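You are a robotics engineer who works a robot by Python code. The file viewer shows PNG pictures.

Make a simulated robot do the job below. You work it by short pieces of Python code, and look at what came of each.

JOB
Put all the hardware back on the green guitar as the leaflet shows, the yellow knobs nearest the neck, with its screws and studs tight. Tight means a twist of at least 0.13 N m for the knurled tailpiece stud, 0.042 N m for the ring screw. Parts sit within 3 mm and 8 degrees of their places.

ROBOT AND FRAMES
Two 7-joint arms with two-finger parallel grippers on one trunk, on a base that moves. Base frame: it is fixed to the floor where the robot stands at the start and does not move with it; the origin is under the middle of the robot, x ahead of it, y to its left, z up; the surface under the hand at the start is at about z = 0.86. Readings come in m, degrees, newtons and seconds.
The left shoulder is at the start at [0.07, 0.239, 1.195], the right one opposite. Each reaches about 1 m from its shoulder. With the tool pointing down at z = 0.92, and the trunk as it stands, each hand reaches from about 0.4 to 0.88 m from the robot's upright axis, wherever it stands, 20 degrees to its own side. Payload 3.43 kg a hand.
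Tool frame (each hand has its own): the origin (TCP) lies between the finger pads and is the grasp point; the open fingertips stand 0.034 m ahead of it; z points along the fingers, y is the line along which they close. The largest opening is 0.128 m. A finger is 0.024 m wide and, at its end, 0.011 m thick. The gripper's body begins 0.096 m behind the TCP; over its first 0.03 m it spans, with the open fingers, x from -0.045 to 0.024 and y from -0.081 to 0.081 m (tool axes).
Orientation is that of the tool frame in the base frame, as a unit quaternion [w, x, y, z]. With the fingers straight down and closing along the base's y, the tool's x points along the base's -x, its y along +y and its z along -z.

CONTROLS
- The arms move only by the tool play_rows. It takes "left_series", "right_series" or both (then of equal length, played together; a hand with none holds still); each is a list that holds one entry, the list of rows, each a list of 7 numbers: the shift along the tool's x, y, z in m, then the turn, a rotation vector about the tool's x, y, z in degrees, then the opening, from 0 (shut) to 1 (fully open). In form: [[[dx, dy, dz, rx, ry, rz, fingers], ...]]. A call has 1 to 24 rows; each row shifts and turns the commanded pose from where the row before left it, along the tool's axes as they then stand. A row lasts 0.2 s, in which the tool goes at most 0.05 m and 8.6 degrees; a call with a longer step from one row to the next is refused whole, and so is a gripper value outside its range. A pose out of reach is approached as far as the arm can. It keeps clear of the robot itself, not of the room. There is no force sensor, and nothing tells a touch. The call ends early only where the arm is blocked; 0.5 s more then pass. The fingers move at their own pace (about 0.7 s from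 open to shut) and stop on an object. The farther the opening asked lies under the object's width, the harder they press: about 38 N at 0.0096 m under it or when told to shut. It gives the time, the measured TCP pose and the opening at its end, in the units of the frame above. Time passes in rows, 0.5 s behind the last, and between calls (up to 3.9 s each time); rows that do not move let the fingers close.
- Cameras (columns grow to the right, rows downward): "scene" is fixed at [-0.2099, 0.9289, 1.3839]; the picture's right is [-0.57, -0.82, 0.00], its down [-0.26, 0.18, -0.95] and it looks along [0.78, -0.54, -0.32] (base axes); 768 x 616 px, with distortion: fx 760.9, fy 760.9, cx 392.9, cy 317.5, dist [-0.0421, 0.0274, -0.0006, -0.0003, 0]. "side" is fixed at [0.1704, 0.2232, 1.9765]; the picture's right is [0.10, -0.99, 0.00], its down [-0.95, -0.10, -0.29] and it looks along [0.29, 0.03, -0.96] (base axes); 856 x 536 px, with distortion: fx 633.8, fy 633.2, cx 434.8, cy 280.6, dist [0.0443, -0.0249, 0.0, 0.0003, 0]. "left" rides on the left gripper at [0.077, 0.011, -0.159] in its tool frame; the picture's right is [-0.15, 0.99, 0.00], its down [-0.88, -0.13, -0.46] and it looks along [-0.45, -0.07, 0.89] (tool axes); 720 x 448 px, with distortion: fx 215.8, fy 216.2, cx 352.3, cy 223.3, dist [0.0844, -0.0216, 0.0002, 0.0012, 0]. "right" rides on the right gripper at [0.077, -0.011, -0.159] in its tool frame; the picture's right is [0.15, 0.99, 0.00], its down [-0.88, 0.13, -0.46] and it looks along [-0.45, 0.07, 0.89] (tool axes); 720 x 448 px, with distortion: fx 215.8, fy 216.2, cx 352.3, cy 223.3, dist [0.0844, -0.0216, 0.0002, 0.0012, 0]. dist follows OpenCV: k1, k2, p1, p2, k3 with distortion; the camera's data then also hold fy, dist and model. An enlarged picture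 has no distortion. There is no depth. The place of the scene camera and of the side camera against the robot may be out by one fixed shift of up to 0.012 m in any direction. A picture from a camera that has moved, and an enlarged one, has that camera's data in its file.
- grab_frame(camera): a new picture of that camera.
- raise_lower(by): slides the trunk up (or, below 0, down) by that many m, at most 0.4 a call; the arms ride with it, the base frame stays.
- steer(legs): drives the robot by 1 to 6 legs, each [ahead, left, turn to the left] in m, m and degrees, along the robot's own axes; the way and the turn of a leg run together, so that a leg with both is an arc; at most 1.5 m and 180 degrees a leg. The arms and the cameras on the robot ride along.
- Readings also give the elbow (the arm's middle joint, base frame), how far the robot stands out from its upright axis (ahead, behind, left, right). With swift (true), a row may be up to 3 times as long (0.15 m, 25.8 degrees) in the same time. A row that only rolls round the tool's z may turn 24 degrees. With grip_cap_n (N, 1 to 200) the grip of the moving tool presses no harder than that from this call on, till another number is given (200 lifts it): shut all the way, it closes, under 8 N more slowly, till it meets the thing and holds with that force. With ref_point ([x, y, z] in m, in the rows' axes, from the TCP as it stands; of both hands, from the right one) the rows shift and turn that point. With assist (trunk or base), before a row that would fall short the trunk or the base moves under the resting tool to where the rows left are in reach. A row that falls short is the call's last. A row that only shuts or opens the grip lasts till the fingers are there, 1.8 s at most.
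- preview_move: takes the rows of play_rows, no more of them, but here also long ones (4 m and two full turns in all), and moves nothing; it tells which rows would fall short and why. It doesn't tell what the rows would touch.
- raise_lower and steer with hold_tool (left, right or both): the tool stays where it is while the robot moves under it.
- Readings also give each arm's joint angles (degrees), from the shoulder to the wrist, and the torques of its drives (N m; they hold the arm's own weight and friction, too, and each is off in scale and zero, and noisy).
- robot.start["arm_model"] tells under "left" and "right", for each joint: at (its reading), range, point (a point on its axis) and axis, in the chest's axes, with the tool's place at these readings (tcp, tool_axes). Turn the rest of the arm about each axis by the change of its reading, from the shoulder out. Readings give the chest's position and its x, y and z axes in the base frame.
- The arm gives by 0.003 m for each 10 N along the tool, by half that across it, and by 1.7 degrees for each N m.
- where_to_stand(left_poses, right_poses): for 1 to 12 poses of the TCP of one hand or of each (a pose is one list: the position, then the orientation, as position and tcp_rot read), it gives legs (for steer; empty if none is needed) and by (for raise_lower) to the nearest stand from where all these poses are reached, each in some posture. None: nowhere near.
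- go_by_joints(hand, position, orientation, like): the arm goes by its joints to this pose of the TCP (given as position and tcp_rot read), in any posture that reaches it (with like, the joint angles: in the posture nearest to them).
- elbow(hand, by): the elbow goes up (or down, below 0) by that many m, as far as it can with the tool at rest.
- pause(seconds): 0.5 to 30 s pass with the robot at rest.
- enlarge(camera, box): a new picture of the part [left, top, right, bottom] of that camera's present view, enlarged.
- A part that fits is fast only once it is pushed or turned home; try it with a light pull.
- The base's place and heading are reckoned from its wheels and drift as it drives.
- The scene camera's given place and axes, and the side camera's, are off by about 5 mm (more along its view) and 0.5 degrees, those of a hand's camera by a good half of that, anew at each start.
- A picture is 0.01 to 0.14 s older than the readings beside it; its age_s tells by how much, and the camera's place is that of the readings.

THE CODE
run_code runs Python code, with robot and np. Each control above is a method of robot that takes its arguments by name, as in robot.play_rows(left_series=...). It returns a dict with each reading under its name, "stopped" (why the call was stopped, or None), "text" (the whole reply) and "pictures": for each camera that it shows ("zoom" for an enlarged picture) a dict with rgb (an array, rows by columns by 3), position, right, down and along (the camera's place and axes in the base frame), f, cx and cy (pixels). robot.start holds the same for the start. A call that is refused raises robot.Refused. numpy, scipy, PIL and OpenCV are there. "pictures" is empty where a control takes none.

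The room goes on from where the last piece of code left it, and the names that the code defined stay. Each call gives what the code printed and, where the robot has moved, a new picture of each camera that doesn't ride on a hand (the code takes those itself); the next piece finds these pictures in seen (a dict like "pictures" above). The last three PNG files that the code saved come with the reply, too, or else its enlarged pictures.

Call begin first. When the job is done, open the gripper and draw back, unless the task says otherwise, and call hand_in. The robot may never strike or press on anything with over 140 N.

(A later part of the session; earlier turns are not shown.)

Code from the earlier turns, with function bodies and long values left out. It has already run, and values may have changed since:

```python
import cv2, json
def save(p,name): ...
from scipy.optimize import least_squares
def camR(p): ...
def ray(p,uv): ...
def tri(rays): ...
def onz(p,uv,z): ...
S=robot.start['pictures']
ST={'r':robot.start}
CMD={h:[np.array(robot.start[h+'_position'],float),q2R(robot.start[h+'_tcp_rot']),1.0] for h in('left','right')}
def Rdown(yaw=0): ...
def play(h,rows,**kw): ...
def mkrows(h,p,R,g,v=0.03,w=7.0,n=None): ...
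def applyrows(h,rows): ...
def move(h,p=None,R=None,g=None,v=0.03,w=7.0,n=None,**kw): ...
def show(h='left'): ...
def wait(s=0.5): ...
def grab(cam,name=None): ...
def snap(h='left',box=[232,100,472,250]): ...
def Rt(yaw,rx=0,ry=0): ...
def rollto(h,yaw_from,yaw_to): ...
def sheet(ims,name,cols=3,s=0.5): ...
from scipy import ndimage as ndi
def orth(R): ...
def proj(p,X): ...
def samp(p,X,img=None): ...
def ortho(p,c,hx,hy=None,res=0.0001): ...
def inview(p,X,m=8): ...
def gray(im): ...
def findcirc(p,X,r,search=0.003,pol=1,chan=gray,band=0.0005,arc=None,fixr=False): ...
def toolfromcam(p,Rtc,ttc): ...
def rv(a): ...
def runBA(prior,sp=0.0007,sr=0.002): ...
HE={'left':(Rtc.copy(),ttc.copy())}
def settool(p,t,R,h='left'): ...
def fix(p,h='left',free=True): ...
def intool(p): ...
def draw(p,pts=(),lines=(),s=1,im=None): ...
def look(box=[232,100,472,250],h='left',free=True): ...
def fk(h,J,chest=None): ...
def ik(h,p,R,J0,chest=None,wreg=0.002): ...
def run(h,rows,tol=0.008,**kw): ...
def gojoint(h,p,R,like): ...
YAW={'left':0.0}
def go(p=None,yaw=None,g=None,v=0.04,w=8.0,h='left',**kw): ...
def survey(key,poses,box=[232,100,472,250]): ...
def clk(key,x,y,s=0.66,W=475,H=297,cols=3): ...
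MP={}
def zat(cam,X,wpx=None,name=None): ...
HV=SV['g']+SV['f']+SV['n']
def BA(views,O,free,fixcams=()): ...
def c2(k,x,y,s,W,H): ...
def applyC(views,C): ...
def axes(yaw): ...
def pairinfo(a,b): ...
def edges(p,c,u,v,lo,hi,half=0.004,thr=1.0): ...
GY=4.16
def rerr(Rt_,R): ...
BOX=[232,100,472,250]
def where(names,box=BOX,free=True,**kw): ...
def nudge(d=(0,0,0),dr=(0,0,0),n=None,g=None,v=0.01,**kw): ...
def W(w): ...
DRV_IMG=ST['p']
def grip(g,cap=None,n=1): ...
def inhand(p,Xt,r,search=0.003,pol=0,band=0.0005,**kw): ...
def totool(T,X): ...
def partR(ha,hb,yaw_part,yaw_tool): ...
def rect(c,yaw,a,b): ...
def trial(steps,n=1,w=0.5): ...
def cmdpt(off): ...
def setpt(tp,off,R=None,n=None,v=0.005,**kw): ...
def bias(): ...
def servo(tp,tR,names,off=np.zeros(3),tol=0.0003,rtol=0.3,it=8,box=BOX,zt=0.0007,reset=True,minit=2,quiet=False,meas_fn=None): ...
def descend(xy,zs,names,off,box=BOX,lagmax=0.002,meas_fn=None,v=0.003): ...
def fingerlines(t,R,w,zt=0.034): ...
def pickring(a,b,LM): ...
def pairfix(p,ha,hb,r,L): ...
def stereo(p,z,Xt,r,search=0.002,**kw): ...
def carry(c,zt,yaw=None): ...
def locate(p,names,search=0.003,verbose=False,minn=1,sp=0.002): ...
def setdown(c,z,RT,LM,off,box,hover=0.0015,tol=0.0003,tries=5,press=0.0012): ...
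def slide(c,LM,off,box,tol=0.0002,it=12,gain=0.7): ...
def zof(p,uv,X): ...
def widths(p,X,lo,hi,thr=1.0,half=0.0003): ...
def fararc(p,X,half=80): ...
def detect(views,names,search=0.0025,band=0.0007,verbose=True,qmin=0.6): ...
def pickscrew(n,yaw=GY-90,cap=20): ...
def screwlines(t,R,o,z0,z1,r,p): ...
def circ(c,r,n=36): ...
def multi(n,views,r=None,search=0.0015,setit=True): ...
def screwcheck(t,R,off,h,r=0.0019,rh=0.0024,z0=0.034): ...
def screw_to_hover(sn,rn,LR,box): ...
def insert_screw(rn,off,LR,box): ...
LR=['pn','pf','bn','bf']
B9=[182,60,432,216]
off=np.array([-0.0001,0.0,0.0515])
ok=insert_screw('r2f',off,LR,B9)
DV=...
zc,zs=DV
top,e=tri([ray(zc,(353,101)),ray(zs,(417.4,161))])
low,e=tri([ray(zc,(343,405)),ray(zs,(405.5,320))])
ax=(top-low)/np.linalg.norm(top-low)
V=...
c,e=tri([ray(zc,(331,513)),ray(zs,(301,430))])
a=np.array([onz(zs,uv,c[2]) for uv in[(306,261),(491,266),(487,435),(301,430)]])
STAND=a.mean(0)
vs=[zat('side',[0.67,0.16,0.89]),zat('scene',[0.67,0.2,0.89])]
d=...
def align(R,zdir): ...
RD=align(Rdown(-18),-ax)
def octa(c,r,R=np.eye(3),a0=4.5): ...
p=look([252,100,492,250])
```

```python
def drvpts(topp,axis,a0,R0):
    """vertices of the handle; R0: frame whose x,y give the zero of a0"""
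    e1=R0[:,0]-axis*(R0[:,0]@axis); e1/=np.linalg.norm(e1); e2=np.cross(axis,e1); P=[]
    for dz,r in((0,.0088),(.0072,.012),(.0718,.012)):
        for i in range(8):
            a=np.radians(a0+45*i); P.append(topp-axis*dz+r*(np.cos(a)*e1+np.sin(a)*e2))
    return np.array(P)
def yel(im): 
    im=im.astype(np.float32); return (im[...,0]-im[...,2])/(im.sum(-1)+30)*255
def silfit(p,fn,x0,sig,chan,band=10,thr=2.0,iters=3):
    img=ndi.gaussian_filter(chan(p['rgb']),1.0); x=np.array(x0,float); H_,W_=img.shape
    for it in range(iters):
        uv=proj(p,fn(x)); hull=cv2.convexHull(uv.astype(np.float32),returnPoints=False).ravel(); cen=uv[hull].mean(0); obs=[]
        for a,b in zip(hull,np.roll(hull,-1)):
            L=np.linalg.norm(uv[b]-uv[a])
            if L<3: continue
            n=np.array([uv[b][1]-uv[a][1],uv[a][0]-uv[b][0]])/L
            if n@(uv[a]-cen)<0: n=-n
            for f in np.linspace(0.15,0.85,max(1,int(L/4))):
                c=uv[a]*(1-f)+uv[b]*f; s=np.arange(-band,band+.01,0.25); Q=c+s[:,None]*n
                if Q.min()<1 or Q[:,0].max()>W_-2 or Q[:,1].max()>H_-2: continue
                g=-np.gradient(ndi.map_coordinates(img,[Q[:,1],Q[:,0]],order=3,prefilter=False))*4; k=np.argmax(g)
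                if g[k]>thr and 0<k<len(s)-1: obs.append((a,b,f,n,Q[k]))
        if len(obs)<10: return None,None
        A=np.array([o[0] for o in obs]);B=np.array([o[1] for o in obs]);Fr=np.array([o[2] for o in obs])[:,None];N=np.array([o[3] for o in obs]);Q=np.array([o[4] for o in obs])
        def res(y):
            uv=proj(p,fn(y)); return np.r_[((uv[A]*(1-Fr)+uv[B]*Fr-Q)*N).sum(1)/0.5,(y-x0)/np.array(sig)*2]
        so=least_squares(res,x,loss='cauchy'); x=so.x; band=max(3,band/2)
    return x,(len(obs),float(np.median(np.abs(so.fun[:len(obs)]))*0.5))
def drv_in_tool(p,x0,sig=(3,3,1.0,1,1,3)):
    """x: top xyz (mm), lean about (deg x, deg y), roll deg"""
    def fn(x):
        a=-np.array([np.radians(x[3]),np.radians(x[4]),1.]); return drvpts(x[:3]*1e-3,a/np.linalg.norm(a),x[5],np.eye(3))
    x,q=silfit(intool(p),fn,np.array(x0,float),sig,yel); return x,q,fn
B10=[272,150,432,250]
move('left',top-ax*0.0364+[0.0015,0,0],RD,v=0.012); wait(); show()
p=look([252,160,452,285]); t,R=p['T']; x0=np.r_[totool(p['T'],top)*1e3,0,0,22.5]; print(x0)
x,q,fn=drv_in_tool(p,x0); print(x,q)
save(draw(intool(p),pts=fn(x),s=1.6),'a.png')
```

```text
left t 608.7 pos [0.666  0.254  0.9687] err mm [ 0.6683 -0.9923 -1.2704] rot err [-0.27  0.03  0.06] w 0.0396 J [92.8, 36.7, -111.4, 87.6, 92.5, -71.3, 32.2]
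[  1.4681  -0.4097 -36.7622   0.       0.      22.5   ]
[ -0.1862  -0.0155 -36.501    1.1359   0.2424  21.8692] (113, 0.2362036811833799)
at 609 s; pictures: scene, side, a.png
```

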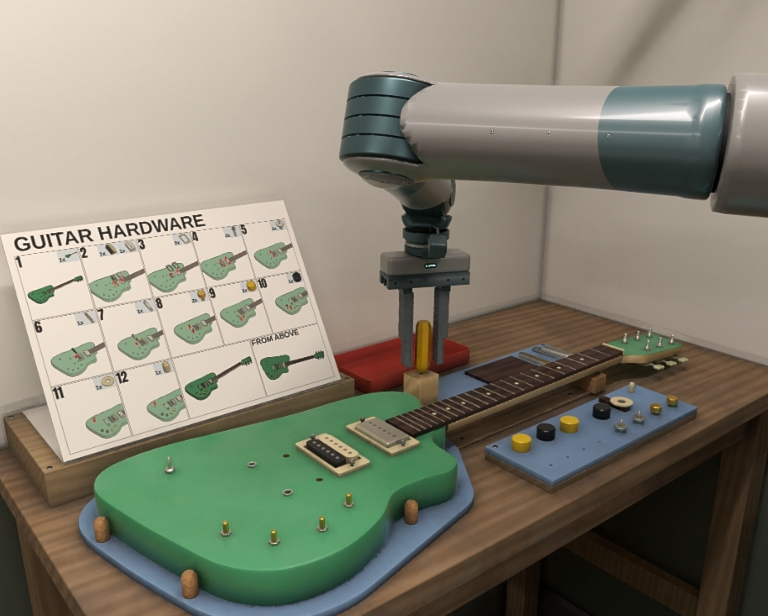

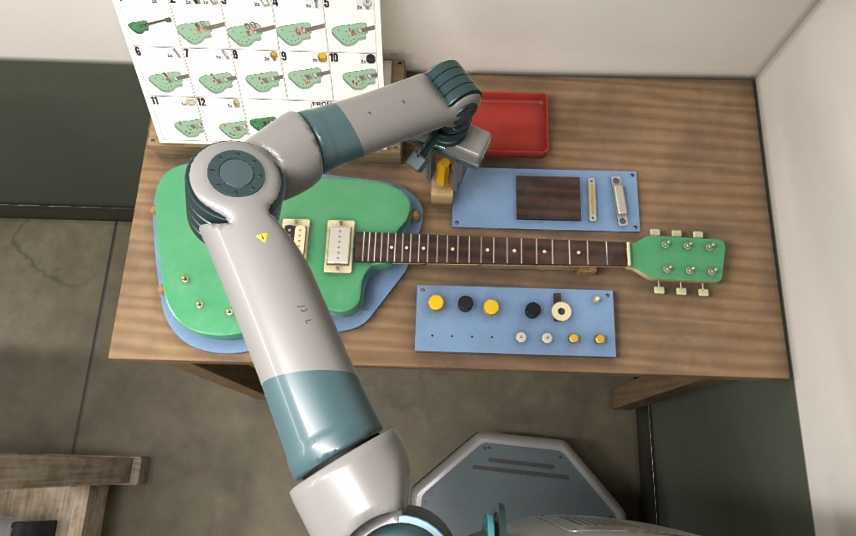

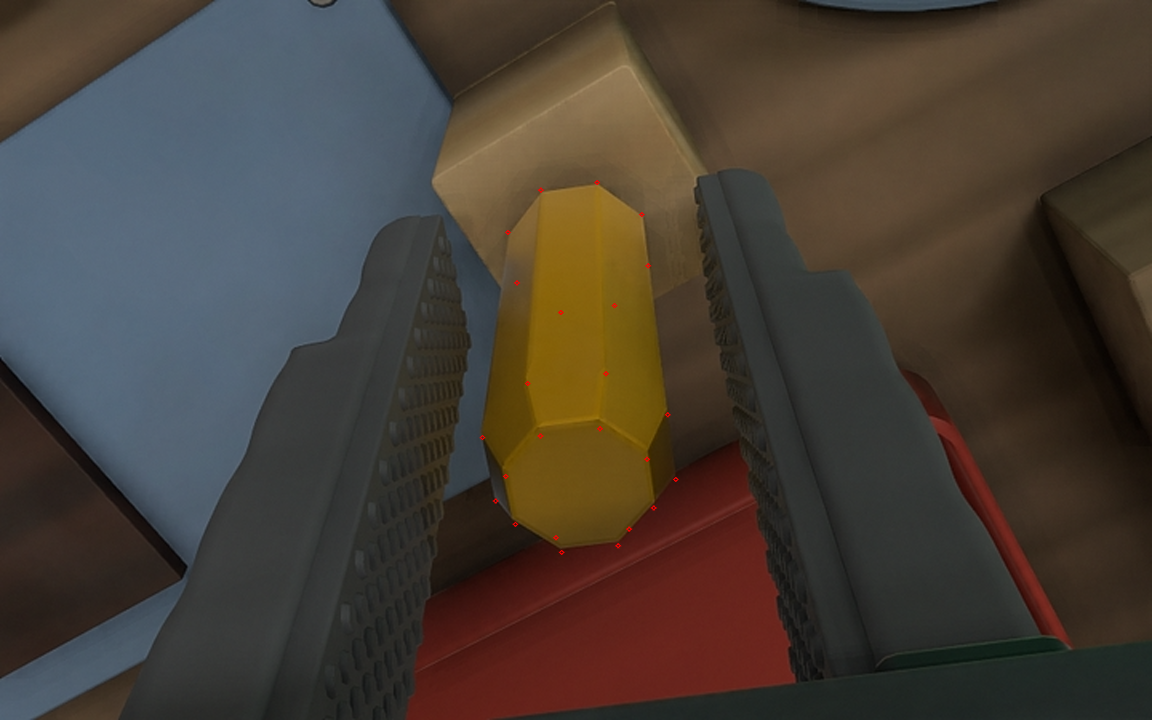

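```python
def yel(im): 
    im=im.astype(np.float32); return (im[...,1]-im[...,2])/(im.sum(-1)+30)*255
for i in range(7):
    p=look([252,160,452,285]); t,R=p['T']; a=-(R.T@ax); x0=np.r_[totool(p['T'],top)*1e3,np.degrees(a[:2]/a[2]),22.5]
    x,q,fn=drv_in_tool(p,x0,sig=(3,3,0.7,0.3,0.3,3)); 
    at=lambda z:x[:2]+np.radians(x[3:5])*(z-x[2])
    print(x0.round(2),x.round(2),q,'at TCP',at(0).round(2),'at tip',at(105).round(2))
    e=at(40)
    if abs(e[0])<0.25 and abs(e[1])<0.6: break
    nudge(R@np.r_[e*1e-3*(1 if i==0 else 0.6),0],n=1); wait()
save(draw(intool(p),pts=fn(x),s=1.6),'a.png')
```

```text
[  1.47  -0.41 -36.76   0.02   0.16  22.5 ] [  0.04  -0.02 -35.92   0.72   0.26  21.85] (126, 0.24682343751560865) at TCP [0.49 0.15] at tip [1.81 0.63]
[ -0.1   -0.38 -36.4    0.03   0.11  22.5 ] [ -0.5    0.17 -36.32   0.49   0.27  20.76] (123, 0.17932515697728457) at TCP [-0.19  0.34] at tip [0.71 0.84]
at 610 s; pictures: scene, side, a.png
```

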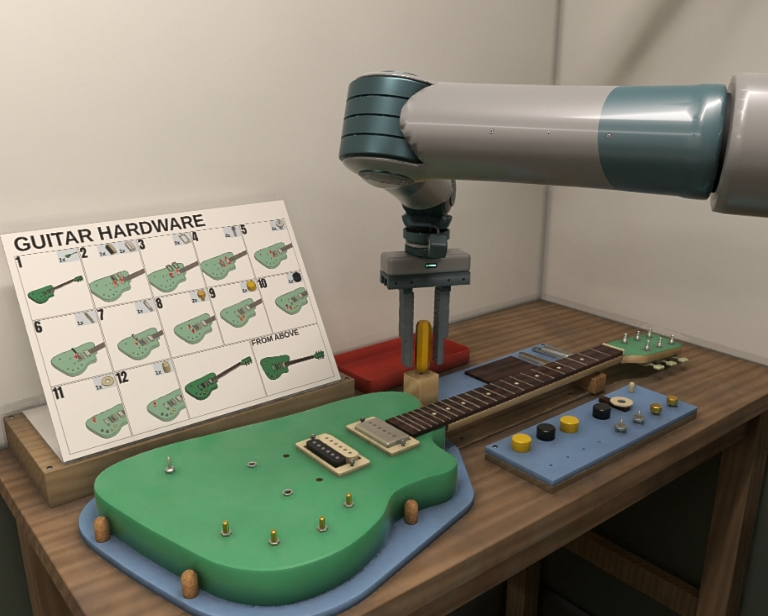

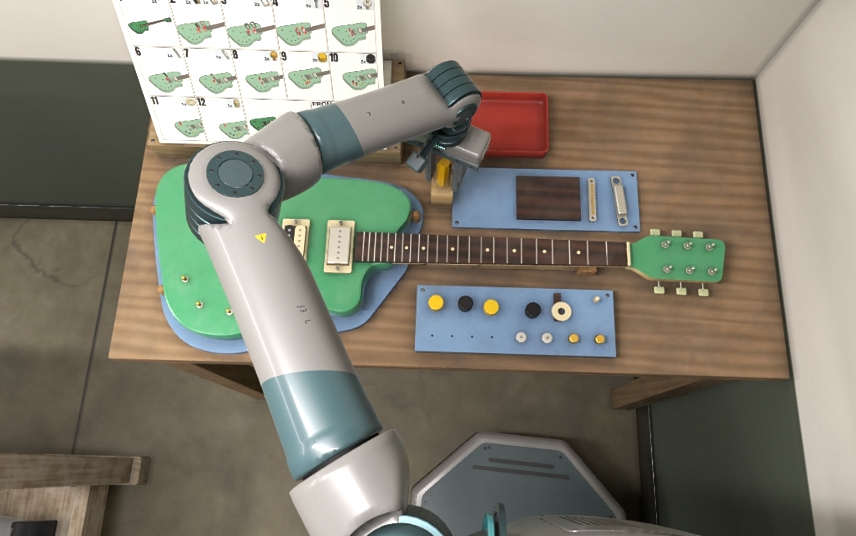

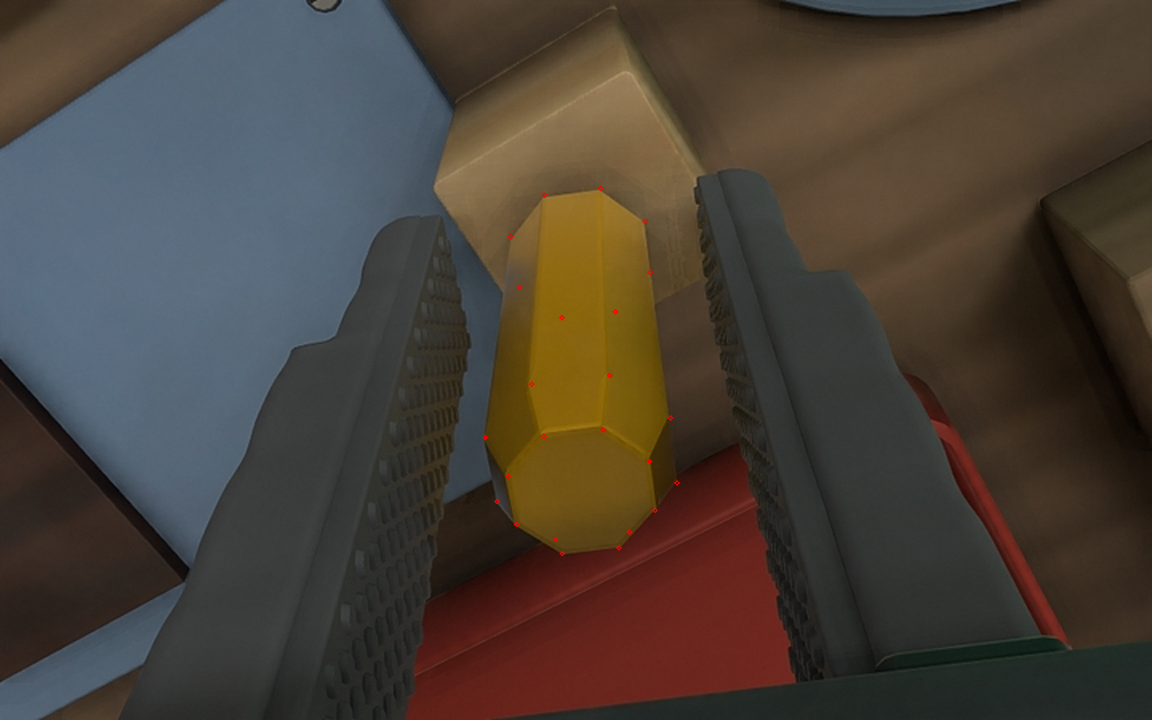

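```python
print(grip(0,15)); print(grip(0,60)); show()
p=look([252,160,452,285]); DRV_T=p['T']; DRV_CMD=(CMD['left'][0].copy(),CMD['left'][1].copy()); DRV_P=p
nudge(ax*0.02,v=0.005); nudge(ax*0.06,v=0.01); wait(); show()
p=look([292,150,412,225]); save(p,'a.png')
t,R=p['T']; z=zat('scene',t+R@[0,0,0.075],wpx=100,name='b.png'); zs=zat('side',STAND,wpx=70,name='c.png')
```

```text
0.0232
0.0228
left t 612.4 pos [0.6634 0.2555 0.9702] err mm [-1.0856 -0.1148  0.2133] rot err [-0.12  0.24  0.06] w 0.0228 J [92.8, 36.8, -111.2, 87.4, 92.7, -71.6, 31.9]
left t 615.9 pos [0.6652 0.2536 1.0498] err mm [ 0.3217 -0.2783 -0.1669] rot err [-0.25  0.14 -0.06] w 0.0228 J [98.5, 38.1, -107.6, 89.4, 96.5, -78.8, 31.7]
at 616 s; pictures: scene, side, a.png, b.png, c.png
```

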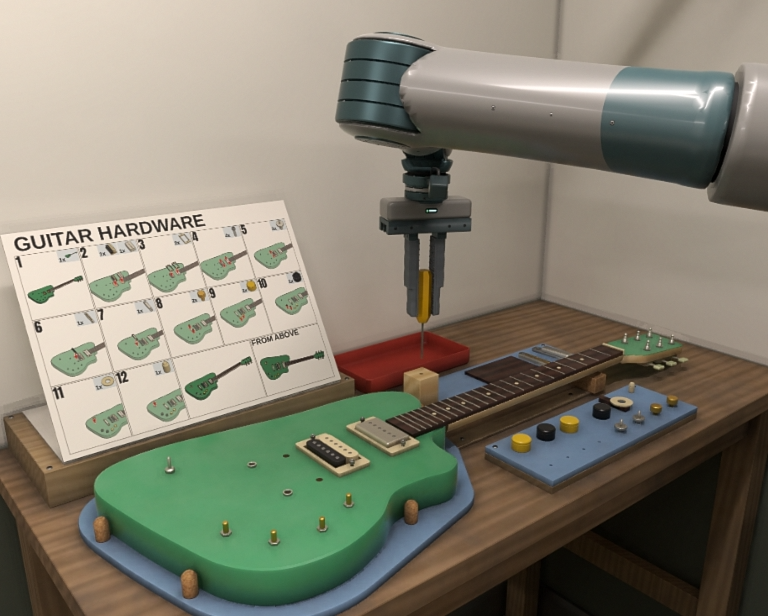

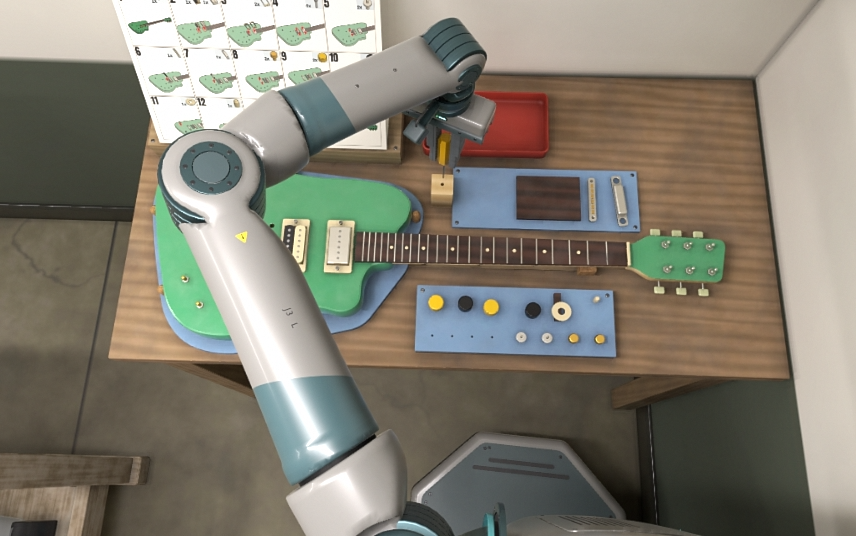

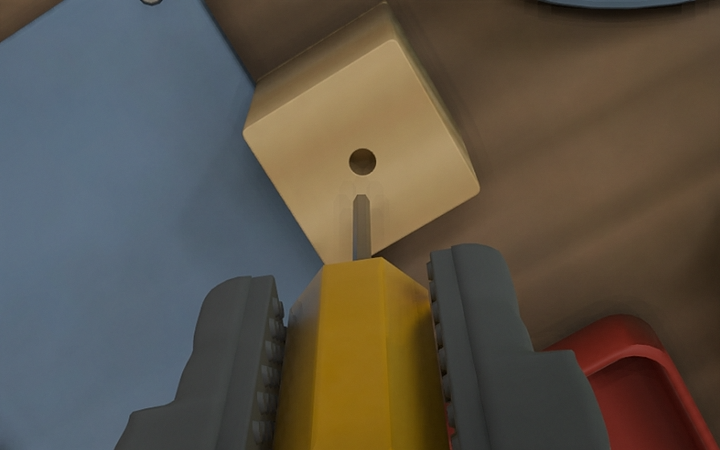

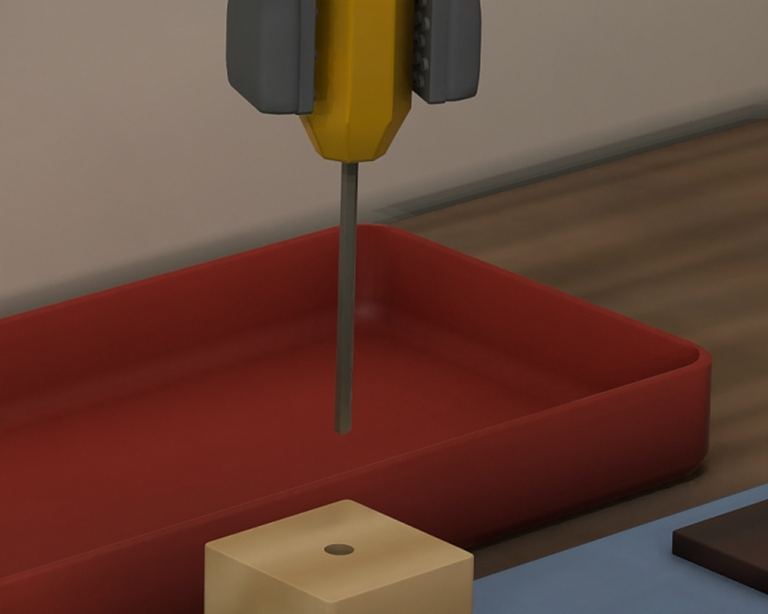

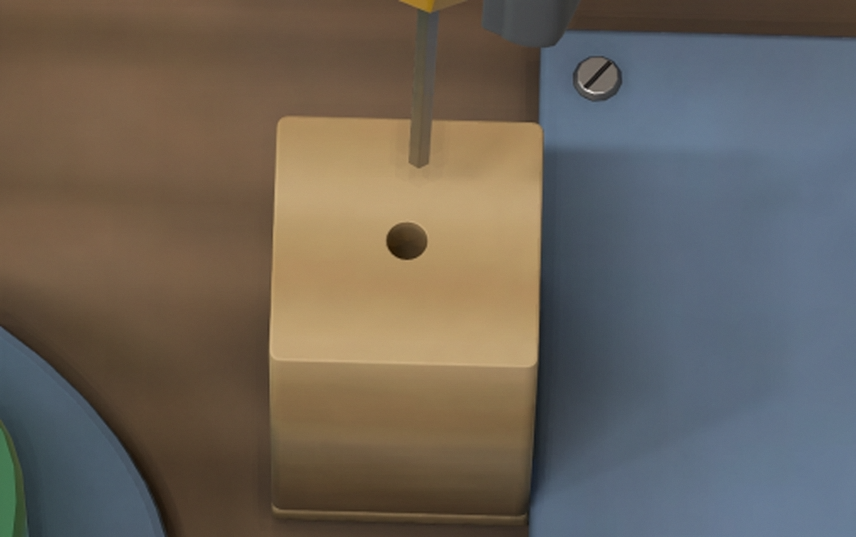

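```python
MP['st']=dict(X=STAND.copy(),r=0.0031); d=findcirc(zs,STAND,0.0031,0.001,pol=0); print(d['r'],d['q']); MP['st']['r']=d['r']; multi('st',[z,zs])
TIPW,e=tri([ray(z,(343,431)),ray(zs,(419,161))]); t,R=locate(p,['st']); print('tip',totool((t,R),TIPW)*1e3,e)
move('left',CMD['left'][0]+[0,0,0.03],Rdown(-18)); YAW['left']=-18.0
go([0.56,0.36,1.085]); go([0.50,0.465,1.075]); go([0.50,0.465,1.06],v=0.01)
def roll(yaw,step=20,dz=0.0,**kw):
    d=yaw-YAW['left']; n=max(1,int(np.ceil(abs(d)/step-1e-9))); YAW['left']=yaw
    return run('left',[[0,0,dz/n,0,0,-d/n,CMD['left'][2]]]*n,**kw)
def tq(n=6):
    v=[ST['r']['left_joint torques'][6]]
    for i in range(n-1): v.append(wait()['left_joint torques'][6])
    return np.mean(v),np.std(v)
LA=['pn','pf','bn','bf','zc1','zb1','zb6','c1','c6']
BW=[202,70,502,258]
DM=[]
for yw in(110,20,-70,-160):
    roll(yw); print(yw,'tq',np.round(tq(),3)); show()
    p=look(BW); z=zat('scene',p['T'][0]+p['T'][1]@[0,0,0.1],wpx=64); DM.append((p,z))
sheet([a for a,b in DM],'a.png',2,0.8); sheet([b for a,b in DM],'b.png',2,0.8)
```

```text
0.003053312823909234 1.0
st [0.6637 0.2576 0.9207] moved [ 0.15  0.13 -0.03] res [0.03 0.03]
tip [  0.1654   0.0901 104.2186] [np.float64(8.336335903784863e-05), np.float64(8.336335903756913e-05)]
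110 tq [-0.2    0.038]
left t 625.2 pos [0.5009 0.4646 1.0603] err mm [ 0.9 -0.4  0.3] rot err [-0.09  0.07 -0.37] w 0.0228 J [106.6, 74.0, -112.5, 113.1, 91.5, -82.2, 147.8]
20 tq [-0.215  0.04 ]
left t 629.3 pos [0.5001 0.4648 1.0611] err mm [ 0.1 -0.2  1.1] rot err [ 0.21  0.15 -0.08] w 0.0228 J [105.7, 74.1, -111.3, 113.3, 91.1, -82.7, 58.4]
-70 tq [-0.192  0.02 ]
left t 633.4 pos [0.5008 0.4636 1.061 ] err mm [ 0.8 -1.4  1. ] rot err [-0.03  0.16  0.2 ] w 0.0228 J [105.3, 74.1, -110.9, 113.2, 91.4, -82.8, -31.5]
-160 tq [-0.195  0.067]
left t 637.5 pos [0.5023 0.4634 1.06  ] err mm [ 2.3 -1.6 -0. ] rot err [-0.06  0.34  0.04] w 0.0228 J [103.2, 74.1, -108.6, 112.9, 91.0, -83.3, -121.7]
at 637 s; pictures: scene, side, a.png, b.png
```

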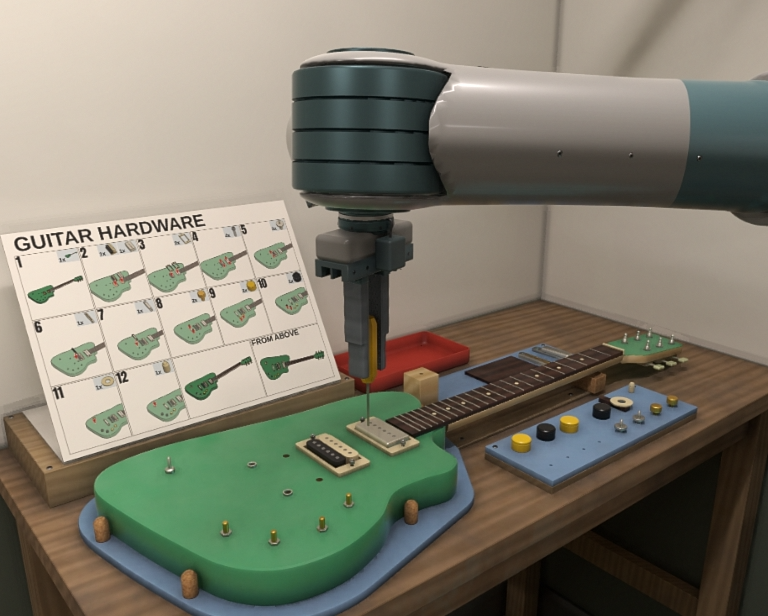

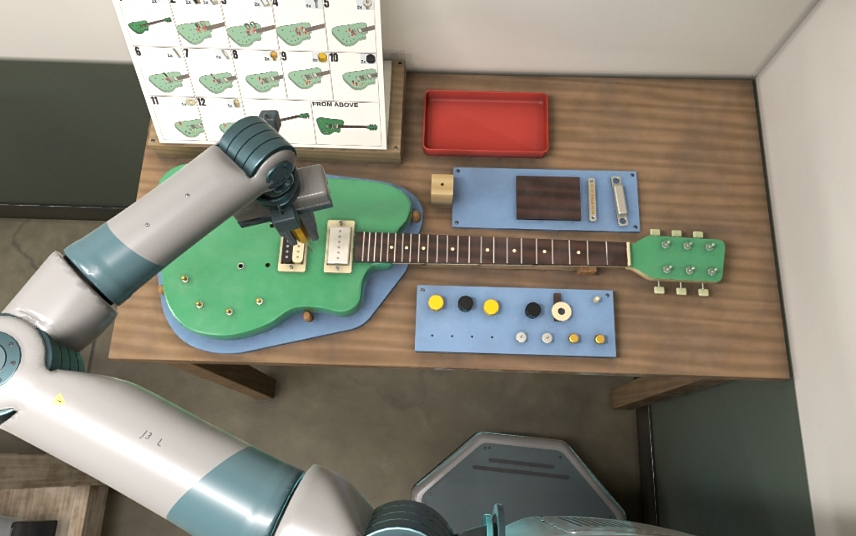

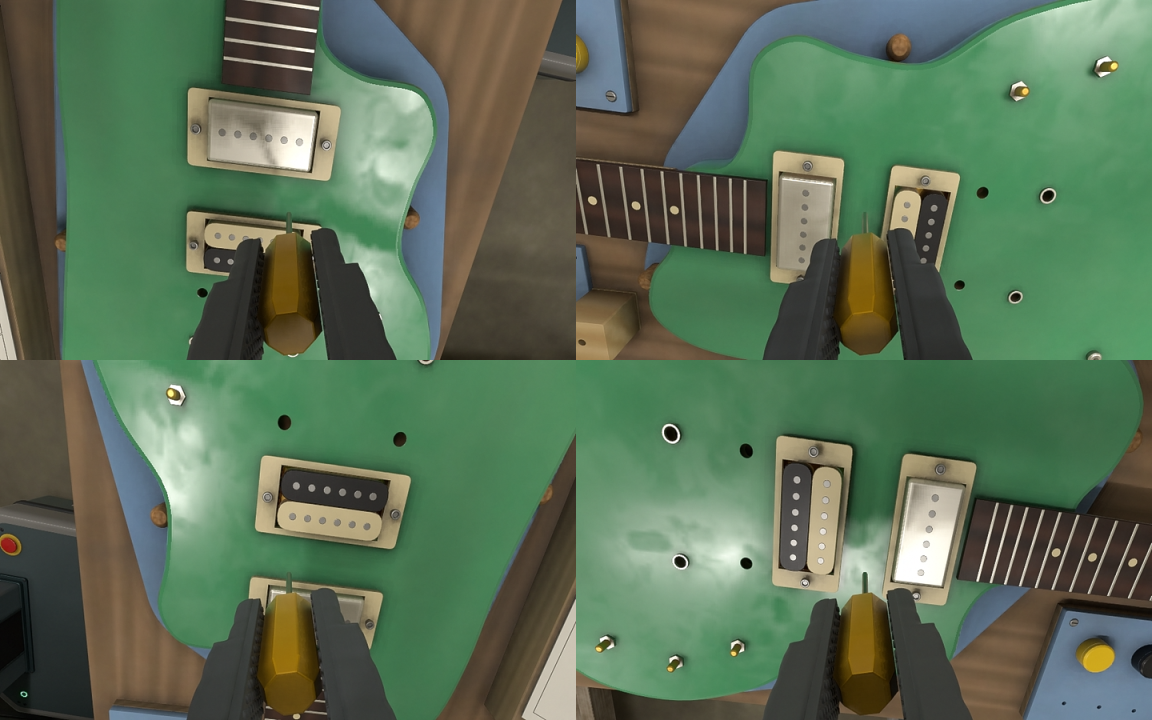

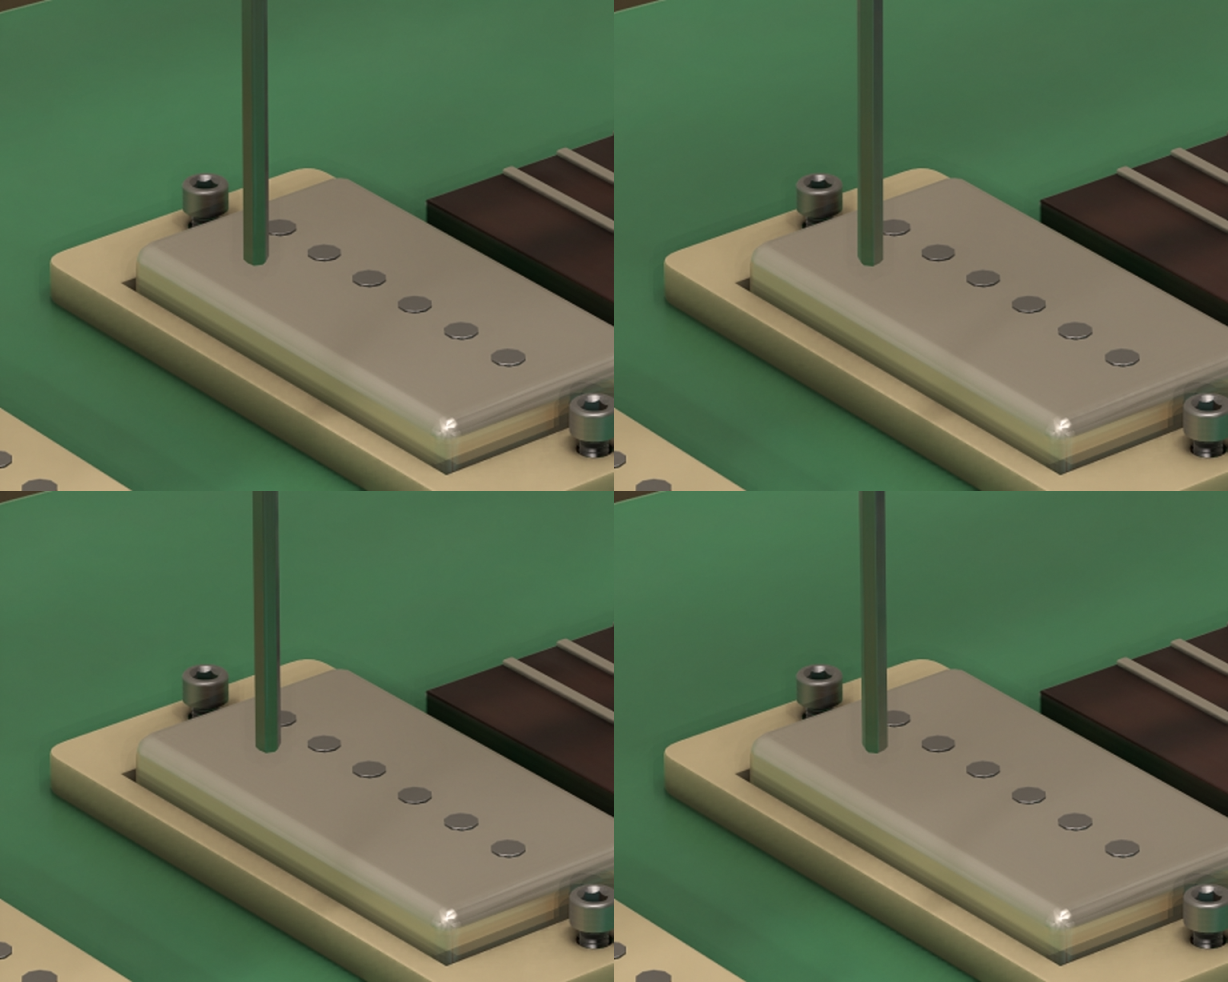

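```python
TQ0=-0.20
for i in range(6):
    for nm,a,b in(('C','c1','c6'),('Zc','zc1','zc6'),('Zb','zb1','zb6')):
        MP[f'{nm}{i}']=dict(X=MP[a]['X']+(MP[b]['X']-MP[a]['X'])*i/5,r=0.00233)
PO=[f'{nm}{i}' for nm in('C','Zc','Zb') for i in(0,2,3,5)]
for p,z in DM[1:]: locate(p,['pn','pf','bn','bf']); print(p['used'],p['resid'])
p=DM[1][0]
for n,uv in(('d1',((674-576)/.8,210/.8)),('d2',((635-576)/.8,205.5/.8)),('d3',((593-576)/.8,201.5/.8))): MP[n]=dict(X=onz(p,uv,0.9228),r=0.003); d=findcirc(p,MP[n]['X'],0.003,0.001,pol=0); print(n,d['X'],d['r'],d['q']); MP[n].update(X=d['X'],r=d['r'])
DOT=['d1','d2','d3']
go([0.46,0.50,1.10],-70); wait()
fv=[zat('scene',[0.523,0.48,0.92]),zat('scene',[0.53,0.37,0.92]),zat('side',[0.53,0.37,0.92])]
views=[a for a,b in DM]+fv
O=detect(views,PO+DOT+['pn','pf','bn','bf'],search=0.002,verbose=False,qmin=0.7)
def BA2(views,O,free):
    vv=[dict(v) for v in views]
    hv=[k for k,p in enumerate(vv) if 'cam' not in p]
    def un(x):
        x=x*1e-3; Xs={n:MP[n]['X']+x[3*i:3*i+3] for i,n in enumerate(free)}; o=3*len(free)
        Dv={k:x[o+6*i:o+6*i+6] for i,k in enumerate(hv)}
        C=[(p['position']+Dv[k][:3],rv(Dv[k][3:])@camR(p)) if k in Dv else (p['position'],camR(p)) for k,p in enumerate(vv)]
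        return Xs,Dv,C
    def res(x):
        Xs,Dv,C=un(x); out=[]
        for k,n,uv,*_ in O:
            Y=((Xs[n] if n in Xs else MP[n]['X'])-C[k][0])@C[k][1]; p=vv[k]; out+=list((Y[:2]/Y[2]*p['f']+[p['cx'],p['cy']]-uv)/0.2)
        for d in Dv.values(): out+=list(d[:3]/0.002)+list(d[3:]/0.0006)
        return np.r_[out,x[:3*len(free)]/3]
    so=least_squares(res,np.zeros(3*len(free)+6*len(hv)),loss='soft_l1')
    return un(so.x),so.fun[:2*len(O)].reshape(-1,2)*0.2
(Xs,Dv,C),e=BA2(views,O,PO+DOT); print(np.abs(e).mean(),[(o[0],o[1],x.round(1)) for o,x in zip(O,e) if np.abs(x).max()>0.5])
for n in Xs: print(n,Xs[n],sum(o[1]==n for o in O)); MP[n]['X']=Xs[n]
applyC(views[:4],C[:4])
# tip in tool from the four scene views
rows=[]
for (p,z),uv in zip(DM,[(256,260),(870-614,261),(268,746-491),(875-614,747-491)]):
    t,R=p['T']; o,d=ray(z,(np.array(uv)+0.5)/0.8-0.5); rows.append(((o-t)@R,d@R))
X,e=tri(rows); print('tip',X*1e3,np.array(e)*1e3)
```

```text
['pn', 'pf', 'bn', 'bf'] 0.12144545533260498
['pn', 'pf'] 0.018628300000216313
['pn', 'pf', 'bn', 'bf'] 0.06856455858238064
d1 [0.533  0.3341 0.9228] 0.0030250550002986418 0.9722222222222222
d2 [0.5349 0.3077 0.9228] 0.003023306229064256 1.0
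d3 [0.5371 0.2779 0.9228] 0.0030199759274151354 0.9722222222222222
0.048894891150795664 []
C0 [0.5016 0.4243 0.9287] 6
C2 [0.5215 0.4258 0.9288] 6
C3 [0.5315 0.4265 0.9288] 6
C5 [0.5514 0.428  0.9288] 6
Zc0 [0.5461 0.4979 0.9289] 2
Zc2 [0.5261 0.4965 0.9288] 3
Zc3 [0.5161 0.4958 0.9292] 2
Zc5 [0.4963 0.4944 0.9291] 3
Zb0 [0.5447 0.5169 0.929 ] 4
Zb2 [0.5247 0.5155 0.929 ] 4
Zb3 [0.5147 0.5148 0.929 ] 4
Zb5 [0.4947 0.5134 0.9289] 4
d1 [0.5328 0.3345 0.9238] 4
d2 [0.5348 0.3081 0.9238] 4
d3 [0.5369 0.2785 0.9238] 4
tip [ -0.29     0.1241 105.7839] [0.0767 0.1672 0.1349 0.0843]
at 641 s; pictures: scene, side, 1288_zoom.png, 1289_zoom.png, 1290_zoom.png
```

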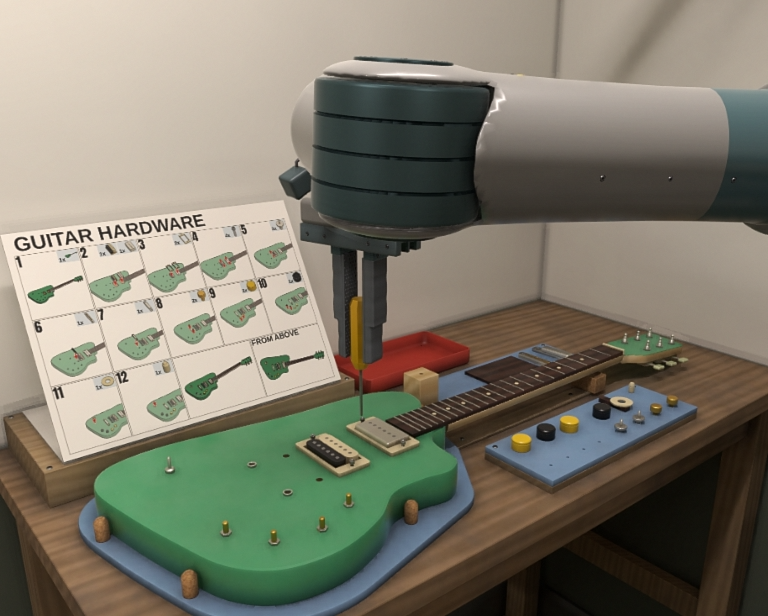

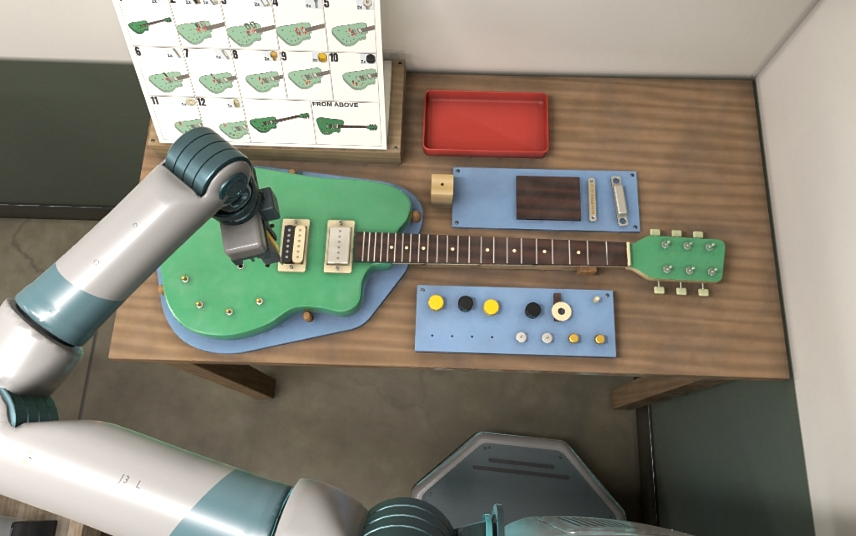

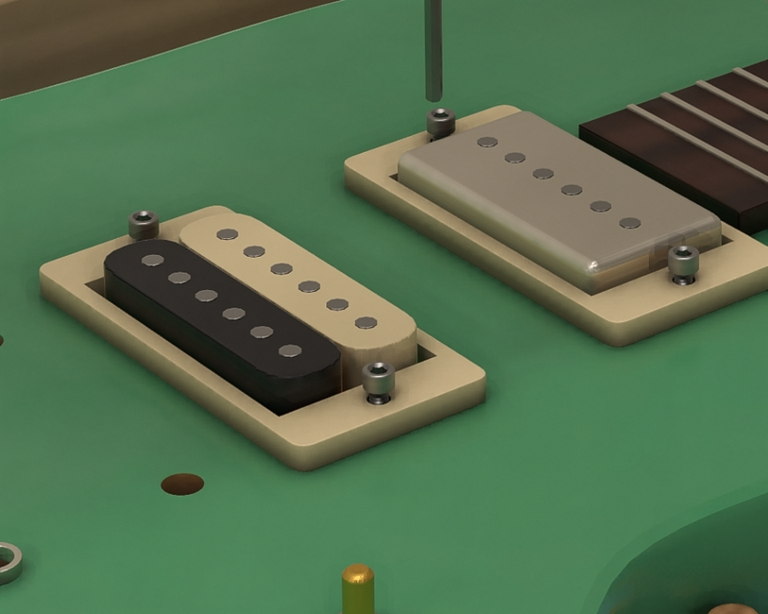

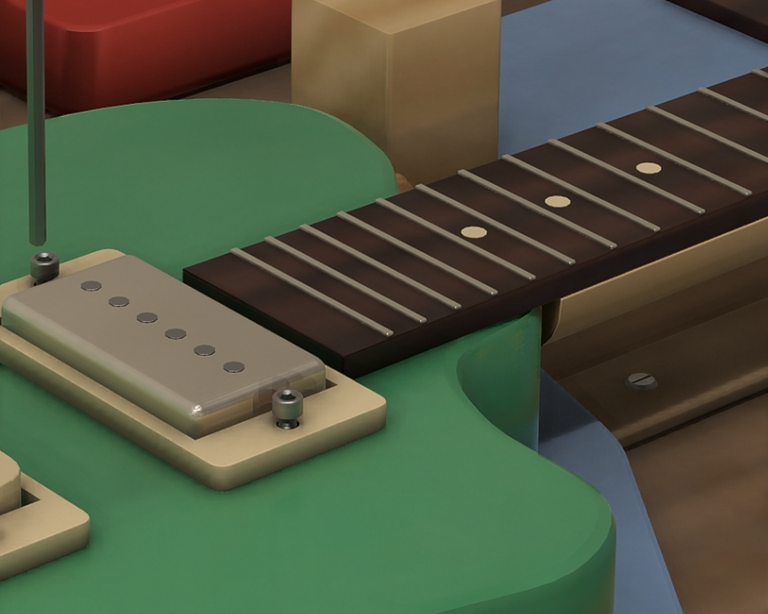

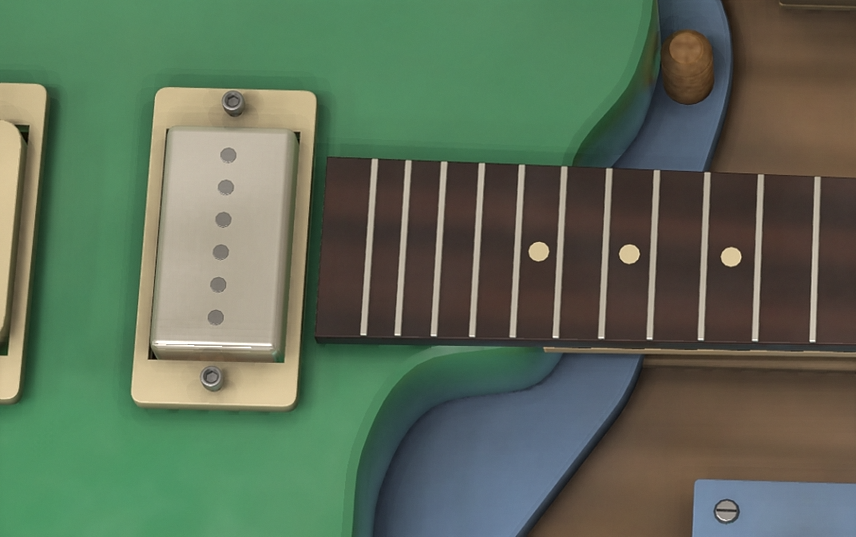

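```python
DT=np.array([-0.0003,0.00012,0.1058])
LA=['pn','pf','bn','bf']+[f'{nm}{i}' for nm in('C','Zc','Zb') for i in(0,3,5)]+DOT
def hidden(p,X):
    t,R=p['T']; o=HE['left'][1]; Y=totool(p['T'],X); w=p.get('w',0.02)/2
    for f in np.linspace(0.05,1,60):
        Q=o+(Y-o)*f
        if Q[2]<0.036 and abs(Q[0])<0.015 and ((w-0.002<abs(Q[1])<w+0.019) or (p.get('solid') and abs(Q[1])<w)): return True
        if Q[2]<-0.093 and -0.05<Q[0]<0.028 and abs(Q[1])<0.085: return True
    return False
def where(names,box=BOX,free=True,solid=None,**kw):
    p=look(box,free=free); p['solid']=ST.get('solid',False)
    t,R=locate(p,[n for n in names if inview(p,MP[n]['X'],3) and not hidden(p,MP[n]['X'])],**kw); ST['p']=p; return t,R
ST['solid']=True
def zhand(X,T,wpx=100):
    q=dict(S['left']); settool(q,*T); uv=proj(q,X); hpx=int(wpx*448/720)
    l=int(np.clip(uv[0]-wpx/2,0,720-wpx)); tt=int(np.clip(uv[1]-hpx/2,0,448-hpx))
    p=look([l,tt,l+wpx,tt+hpx]); return settool(p,*T)
def ocrop(p,X,h=0.006,res=0.00004,gain=1.6):
    o,xs,ys=ortho(p,X,h,res=res); o=np.clip(o*gain,0,255).astype(np.uint8); n=len(xs)//2
    for k in range(-5,6):
        j=n+int(round(k*0.001/res)); o[:6 if k else 14,j]=(255,0,0); o[j,:6 if k else 14]=(255,0,0); o[-(6 if k else 14):,j]=(255,0,0); o[j,-(6 if k else 14):]=(255,0,0)
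    return o
SN=['sNn','sNf','sBn','sBf']; ims=[]; HT=0.9293; SV2=[]
for pos,yw in(([0.523,0.395,1.05],GY-90),([0.523,0.54,1.05],GY+90)):
    go(CMD['left'][0]*[1,1,0]+[0,0,1.07]); go([pos[0],pos[1],1.07],yw); go(pos,v=0.01); wait(); T=where(LA,BW); print(ST['p']['used'],ST['p']['resid'])
    for n in SN:
        X=np.r_[MP[n]['X'][:2],HT]; q=zhand(X,T); SV2.append(q); ims.append(ocrop(q,X))
sheet(ims,'a.png',4,1)
```

```text
['C0', 'C3', 'C5', 'Zc0', 'Zc3', 'Zc5'] 0.4417151515692126
['pn', 'pf', 'C5', 'Zc0', 'Zc3', 'Zc5', 'Zb0', 'Zb3', 'Zb5'] 0.8790732780481676
at 652 s; pictures: scene, side, a.png
```

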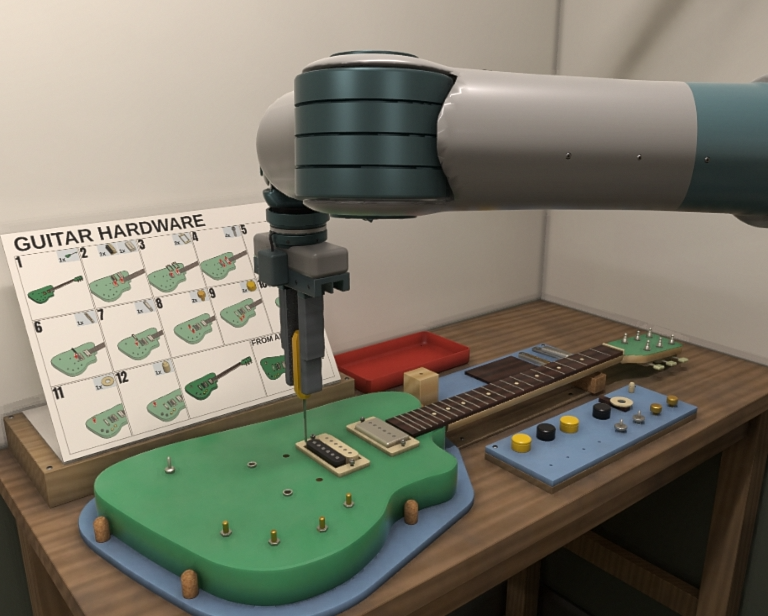

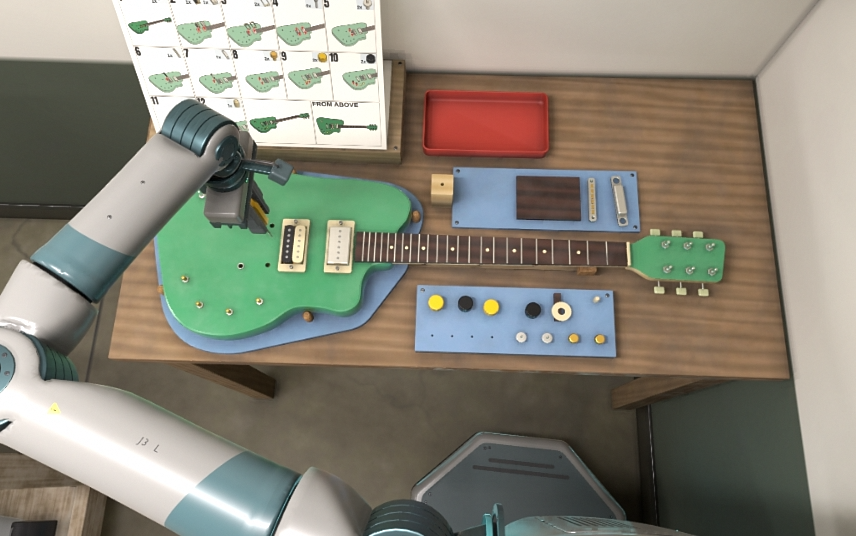

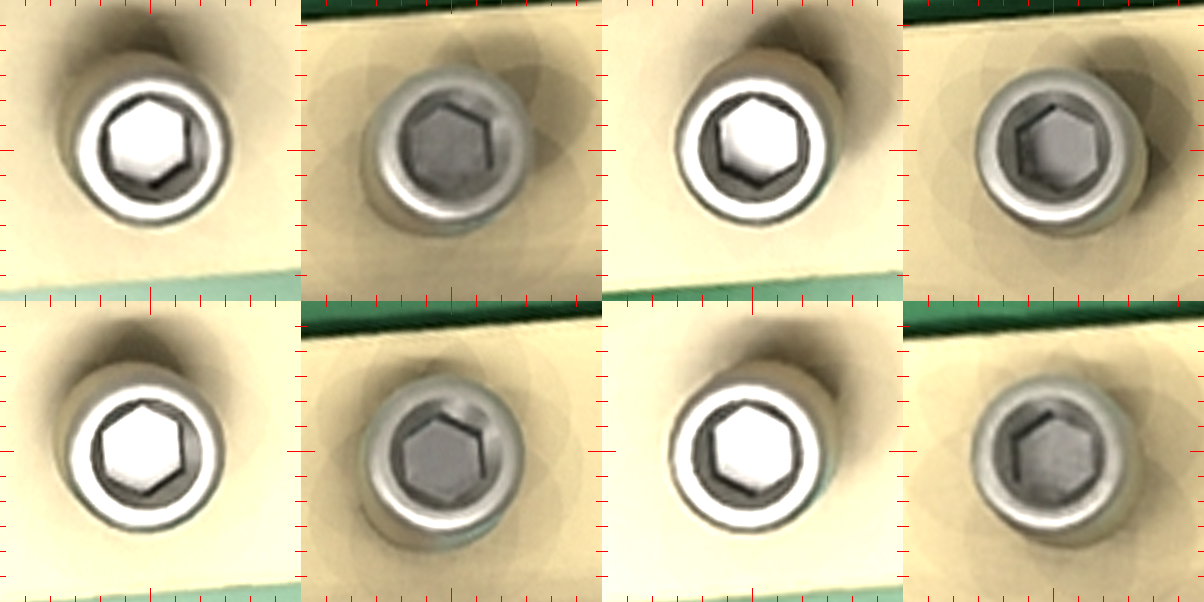

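```python
ex=[ST['p']]
for pos,yw in(([0.523,0.47,1.05],GY+90),([0.523,0.47,1.05],GY),([0.523,0.43,1.05],GY-90),([0.523,0.47,1.05],GY-180)):
    go(pos,yw); wait(); ex.append(look([222,80,482,242])); ex[-1]['solid']=True
views=views+ex
O=[o for o in detect(views,PO+DOT+['pn','pf','bn','bf'],search=0.0025,verbose=False,qmin=0.75) if 'cam' in views[o[0]] or not hidden(dict(views[o[0]],solid=True),MP[o[1]]['X'])]
(Xs,Dv,C),e=BA2(views,O,PO+DOT); print(np.abs(e).mean(),[(o[0],o[1],x.round(1)) for o,x in zip(O,e) if np.abs(x).max()>0.4])
for n in Xs: print(n,((Xs[n]-MP[n]['X'])*1e3).round(2),sum(o[1]==n for o in O),end=' | '); MP[n]['X']=Xs[n]
print()
def hover_screw(n,yaw,ht):
    h=MP[n]['X']; p=CMD['left'][0]
    go([p[0],p[1],1.055]); go([h[0],h[1],1.055],yaw); setpt([h[0],h[1],ht+0.006],DT,Rdown(yaw)); wait()
    return servo([h[0],h[1],ht+0.002],Rdown(yaw),LA,DT,box=BW,minit=4,it=6,tol=0.0004,rtol=0.5)
t,R=hover_screw('sNn',101.5,HT); show(); save(ST['p'],'a.png')
def bladelines(t,R,p): return screwlines(t,R,DT,0.07,DT[2],0.0016,p)
def seescrew(n,t=None,R=None,name='b.png',ht=HT):
    z=zat('scene',np.r_[MP[n]['X'][:2],0.928],wpx=32)
    if name: save(z if t is None else np.hstack([draw(z,lines=bladelines(t,R,z)),z['rgb']]),name)
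    return z
z=seescrew('sNn',t,R)
```

```text
0.04298736591800395 []
C0 [ 0.    0.01 -0.02] 9 | C2 [-0.   -0.    0.08] 7 | C3 [-0.01  0.01  0.04] 8 | C5 [ 0.   -0.   -0.04] 8 | Zc0 [-0.05 -0.    0.11] 5 | Zc2 [ 0.01 -0.01  0.01] 6 | Zc3 [ 0.02 -0.02 -0.21] 5 | Zc5 [-0.06 -0.02  0.04] 6 | Zb0 [ 0.01 -0.01 -0.01] 7 | Zb2 [ 0.01 -0.   -0.01] 7 | Zb3 [ 0.02 -0.02 -0.02] 7 | Zb5 [ 0.02 -0.01 -0.01] 7 | d1 [-0.   -0.    0.01] 6 | d2 [-0.01  0.    0.01] 5 | d3 [-0.    0.    0.01] 4 | 
  servo 0 e [-0.31  1.15 -4.2 ] rot [0.02 0.05 0.24] b [ 0.31 -1.15  0.2 ] 4 0.18
  servo 1 e [ 0.15 -0.41  0.43] rot [ 0.11 -0.01 -0.19] b [ 0.16 -0.75 -0.23] 4 0.13
  servo 2 e [-0.81 -0.36 -0.15] rot [ 0.06 -0.08 -0.22] b [ 1.05 -0.59  0.14] 4 0.15
  servo 3 e [-0.53  0.4   0.08] rot [ 0.05 -0.   -0.24] b [ 1.03 -1.23 -0.04] 4 0.15
  servo 4 e [-0.11  0.18 -0.05] rot [ 0.05 -0.   -0.24] b [ 0.74 -1.11  0.07] 4 0.11
left t 680.1 pos [0.4844 0.4229 1.0369] err mm [ 1.1035 -0.5909 -0.181 ] rot err [-0.18  0.21  0.17] w 0.0228 J [104.1, 72.0, -113.6, 119.2, 88.7, -78.9, 148.1]
at 680 s; pictures: scene, side, a.png, b.png
```

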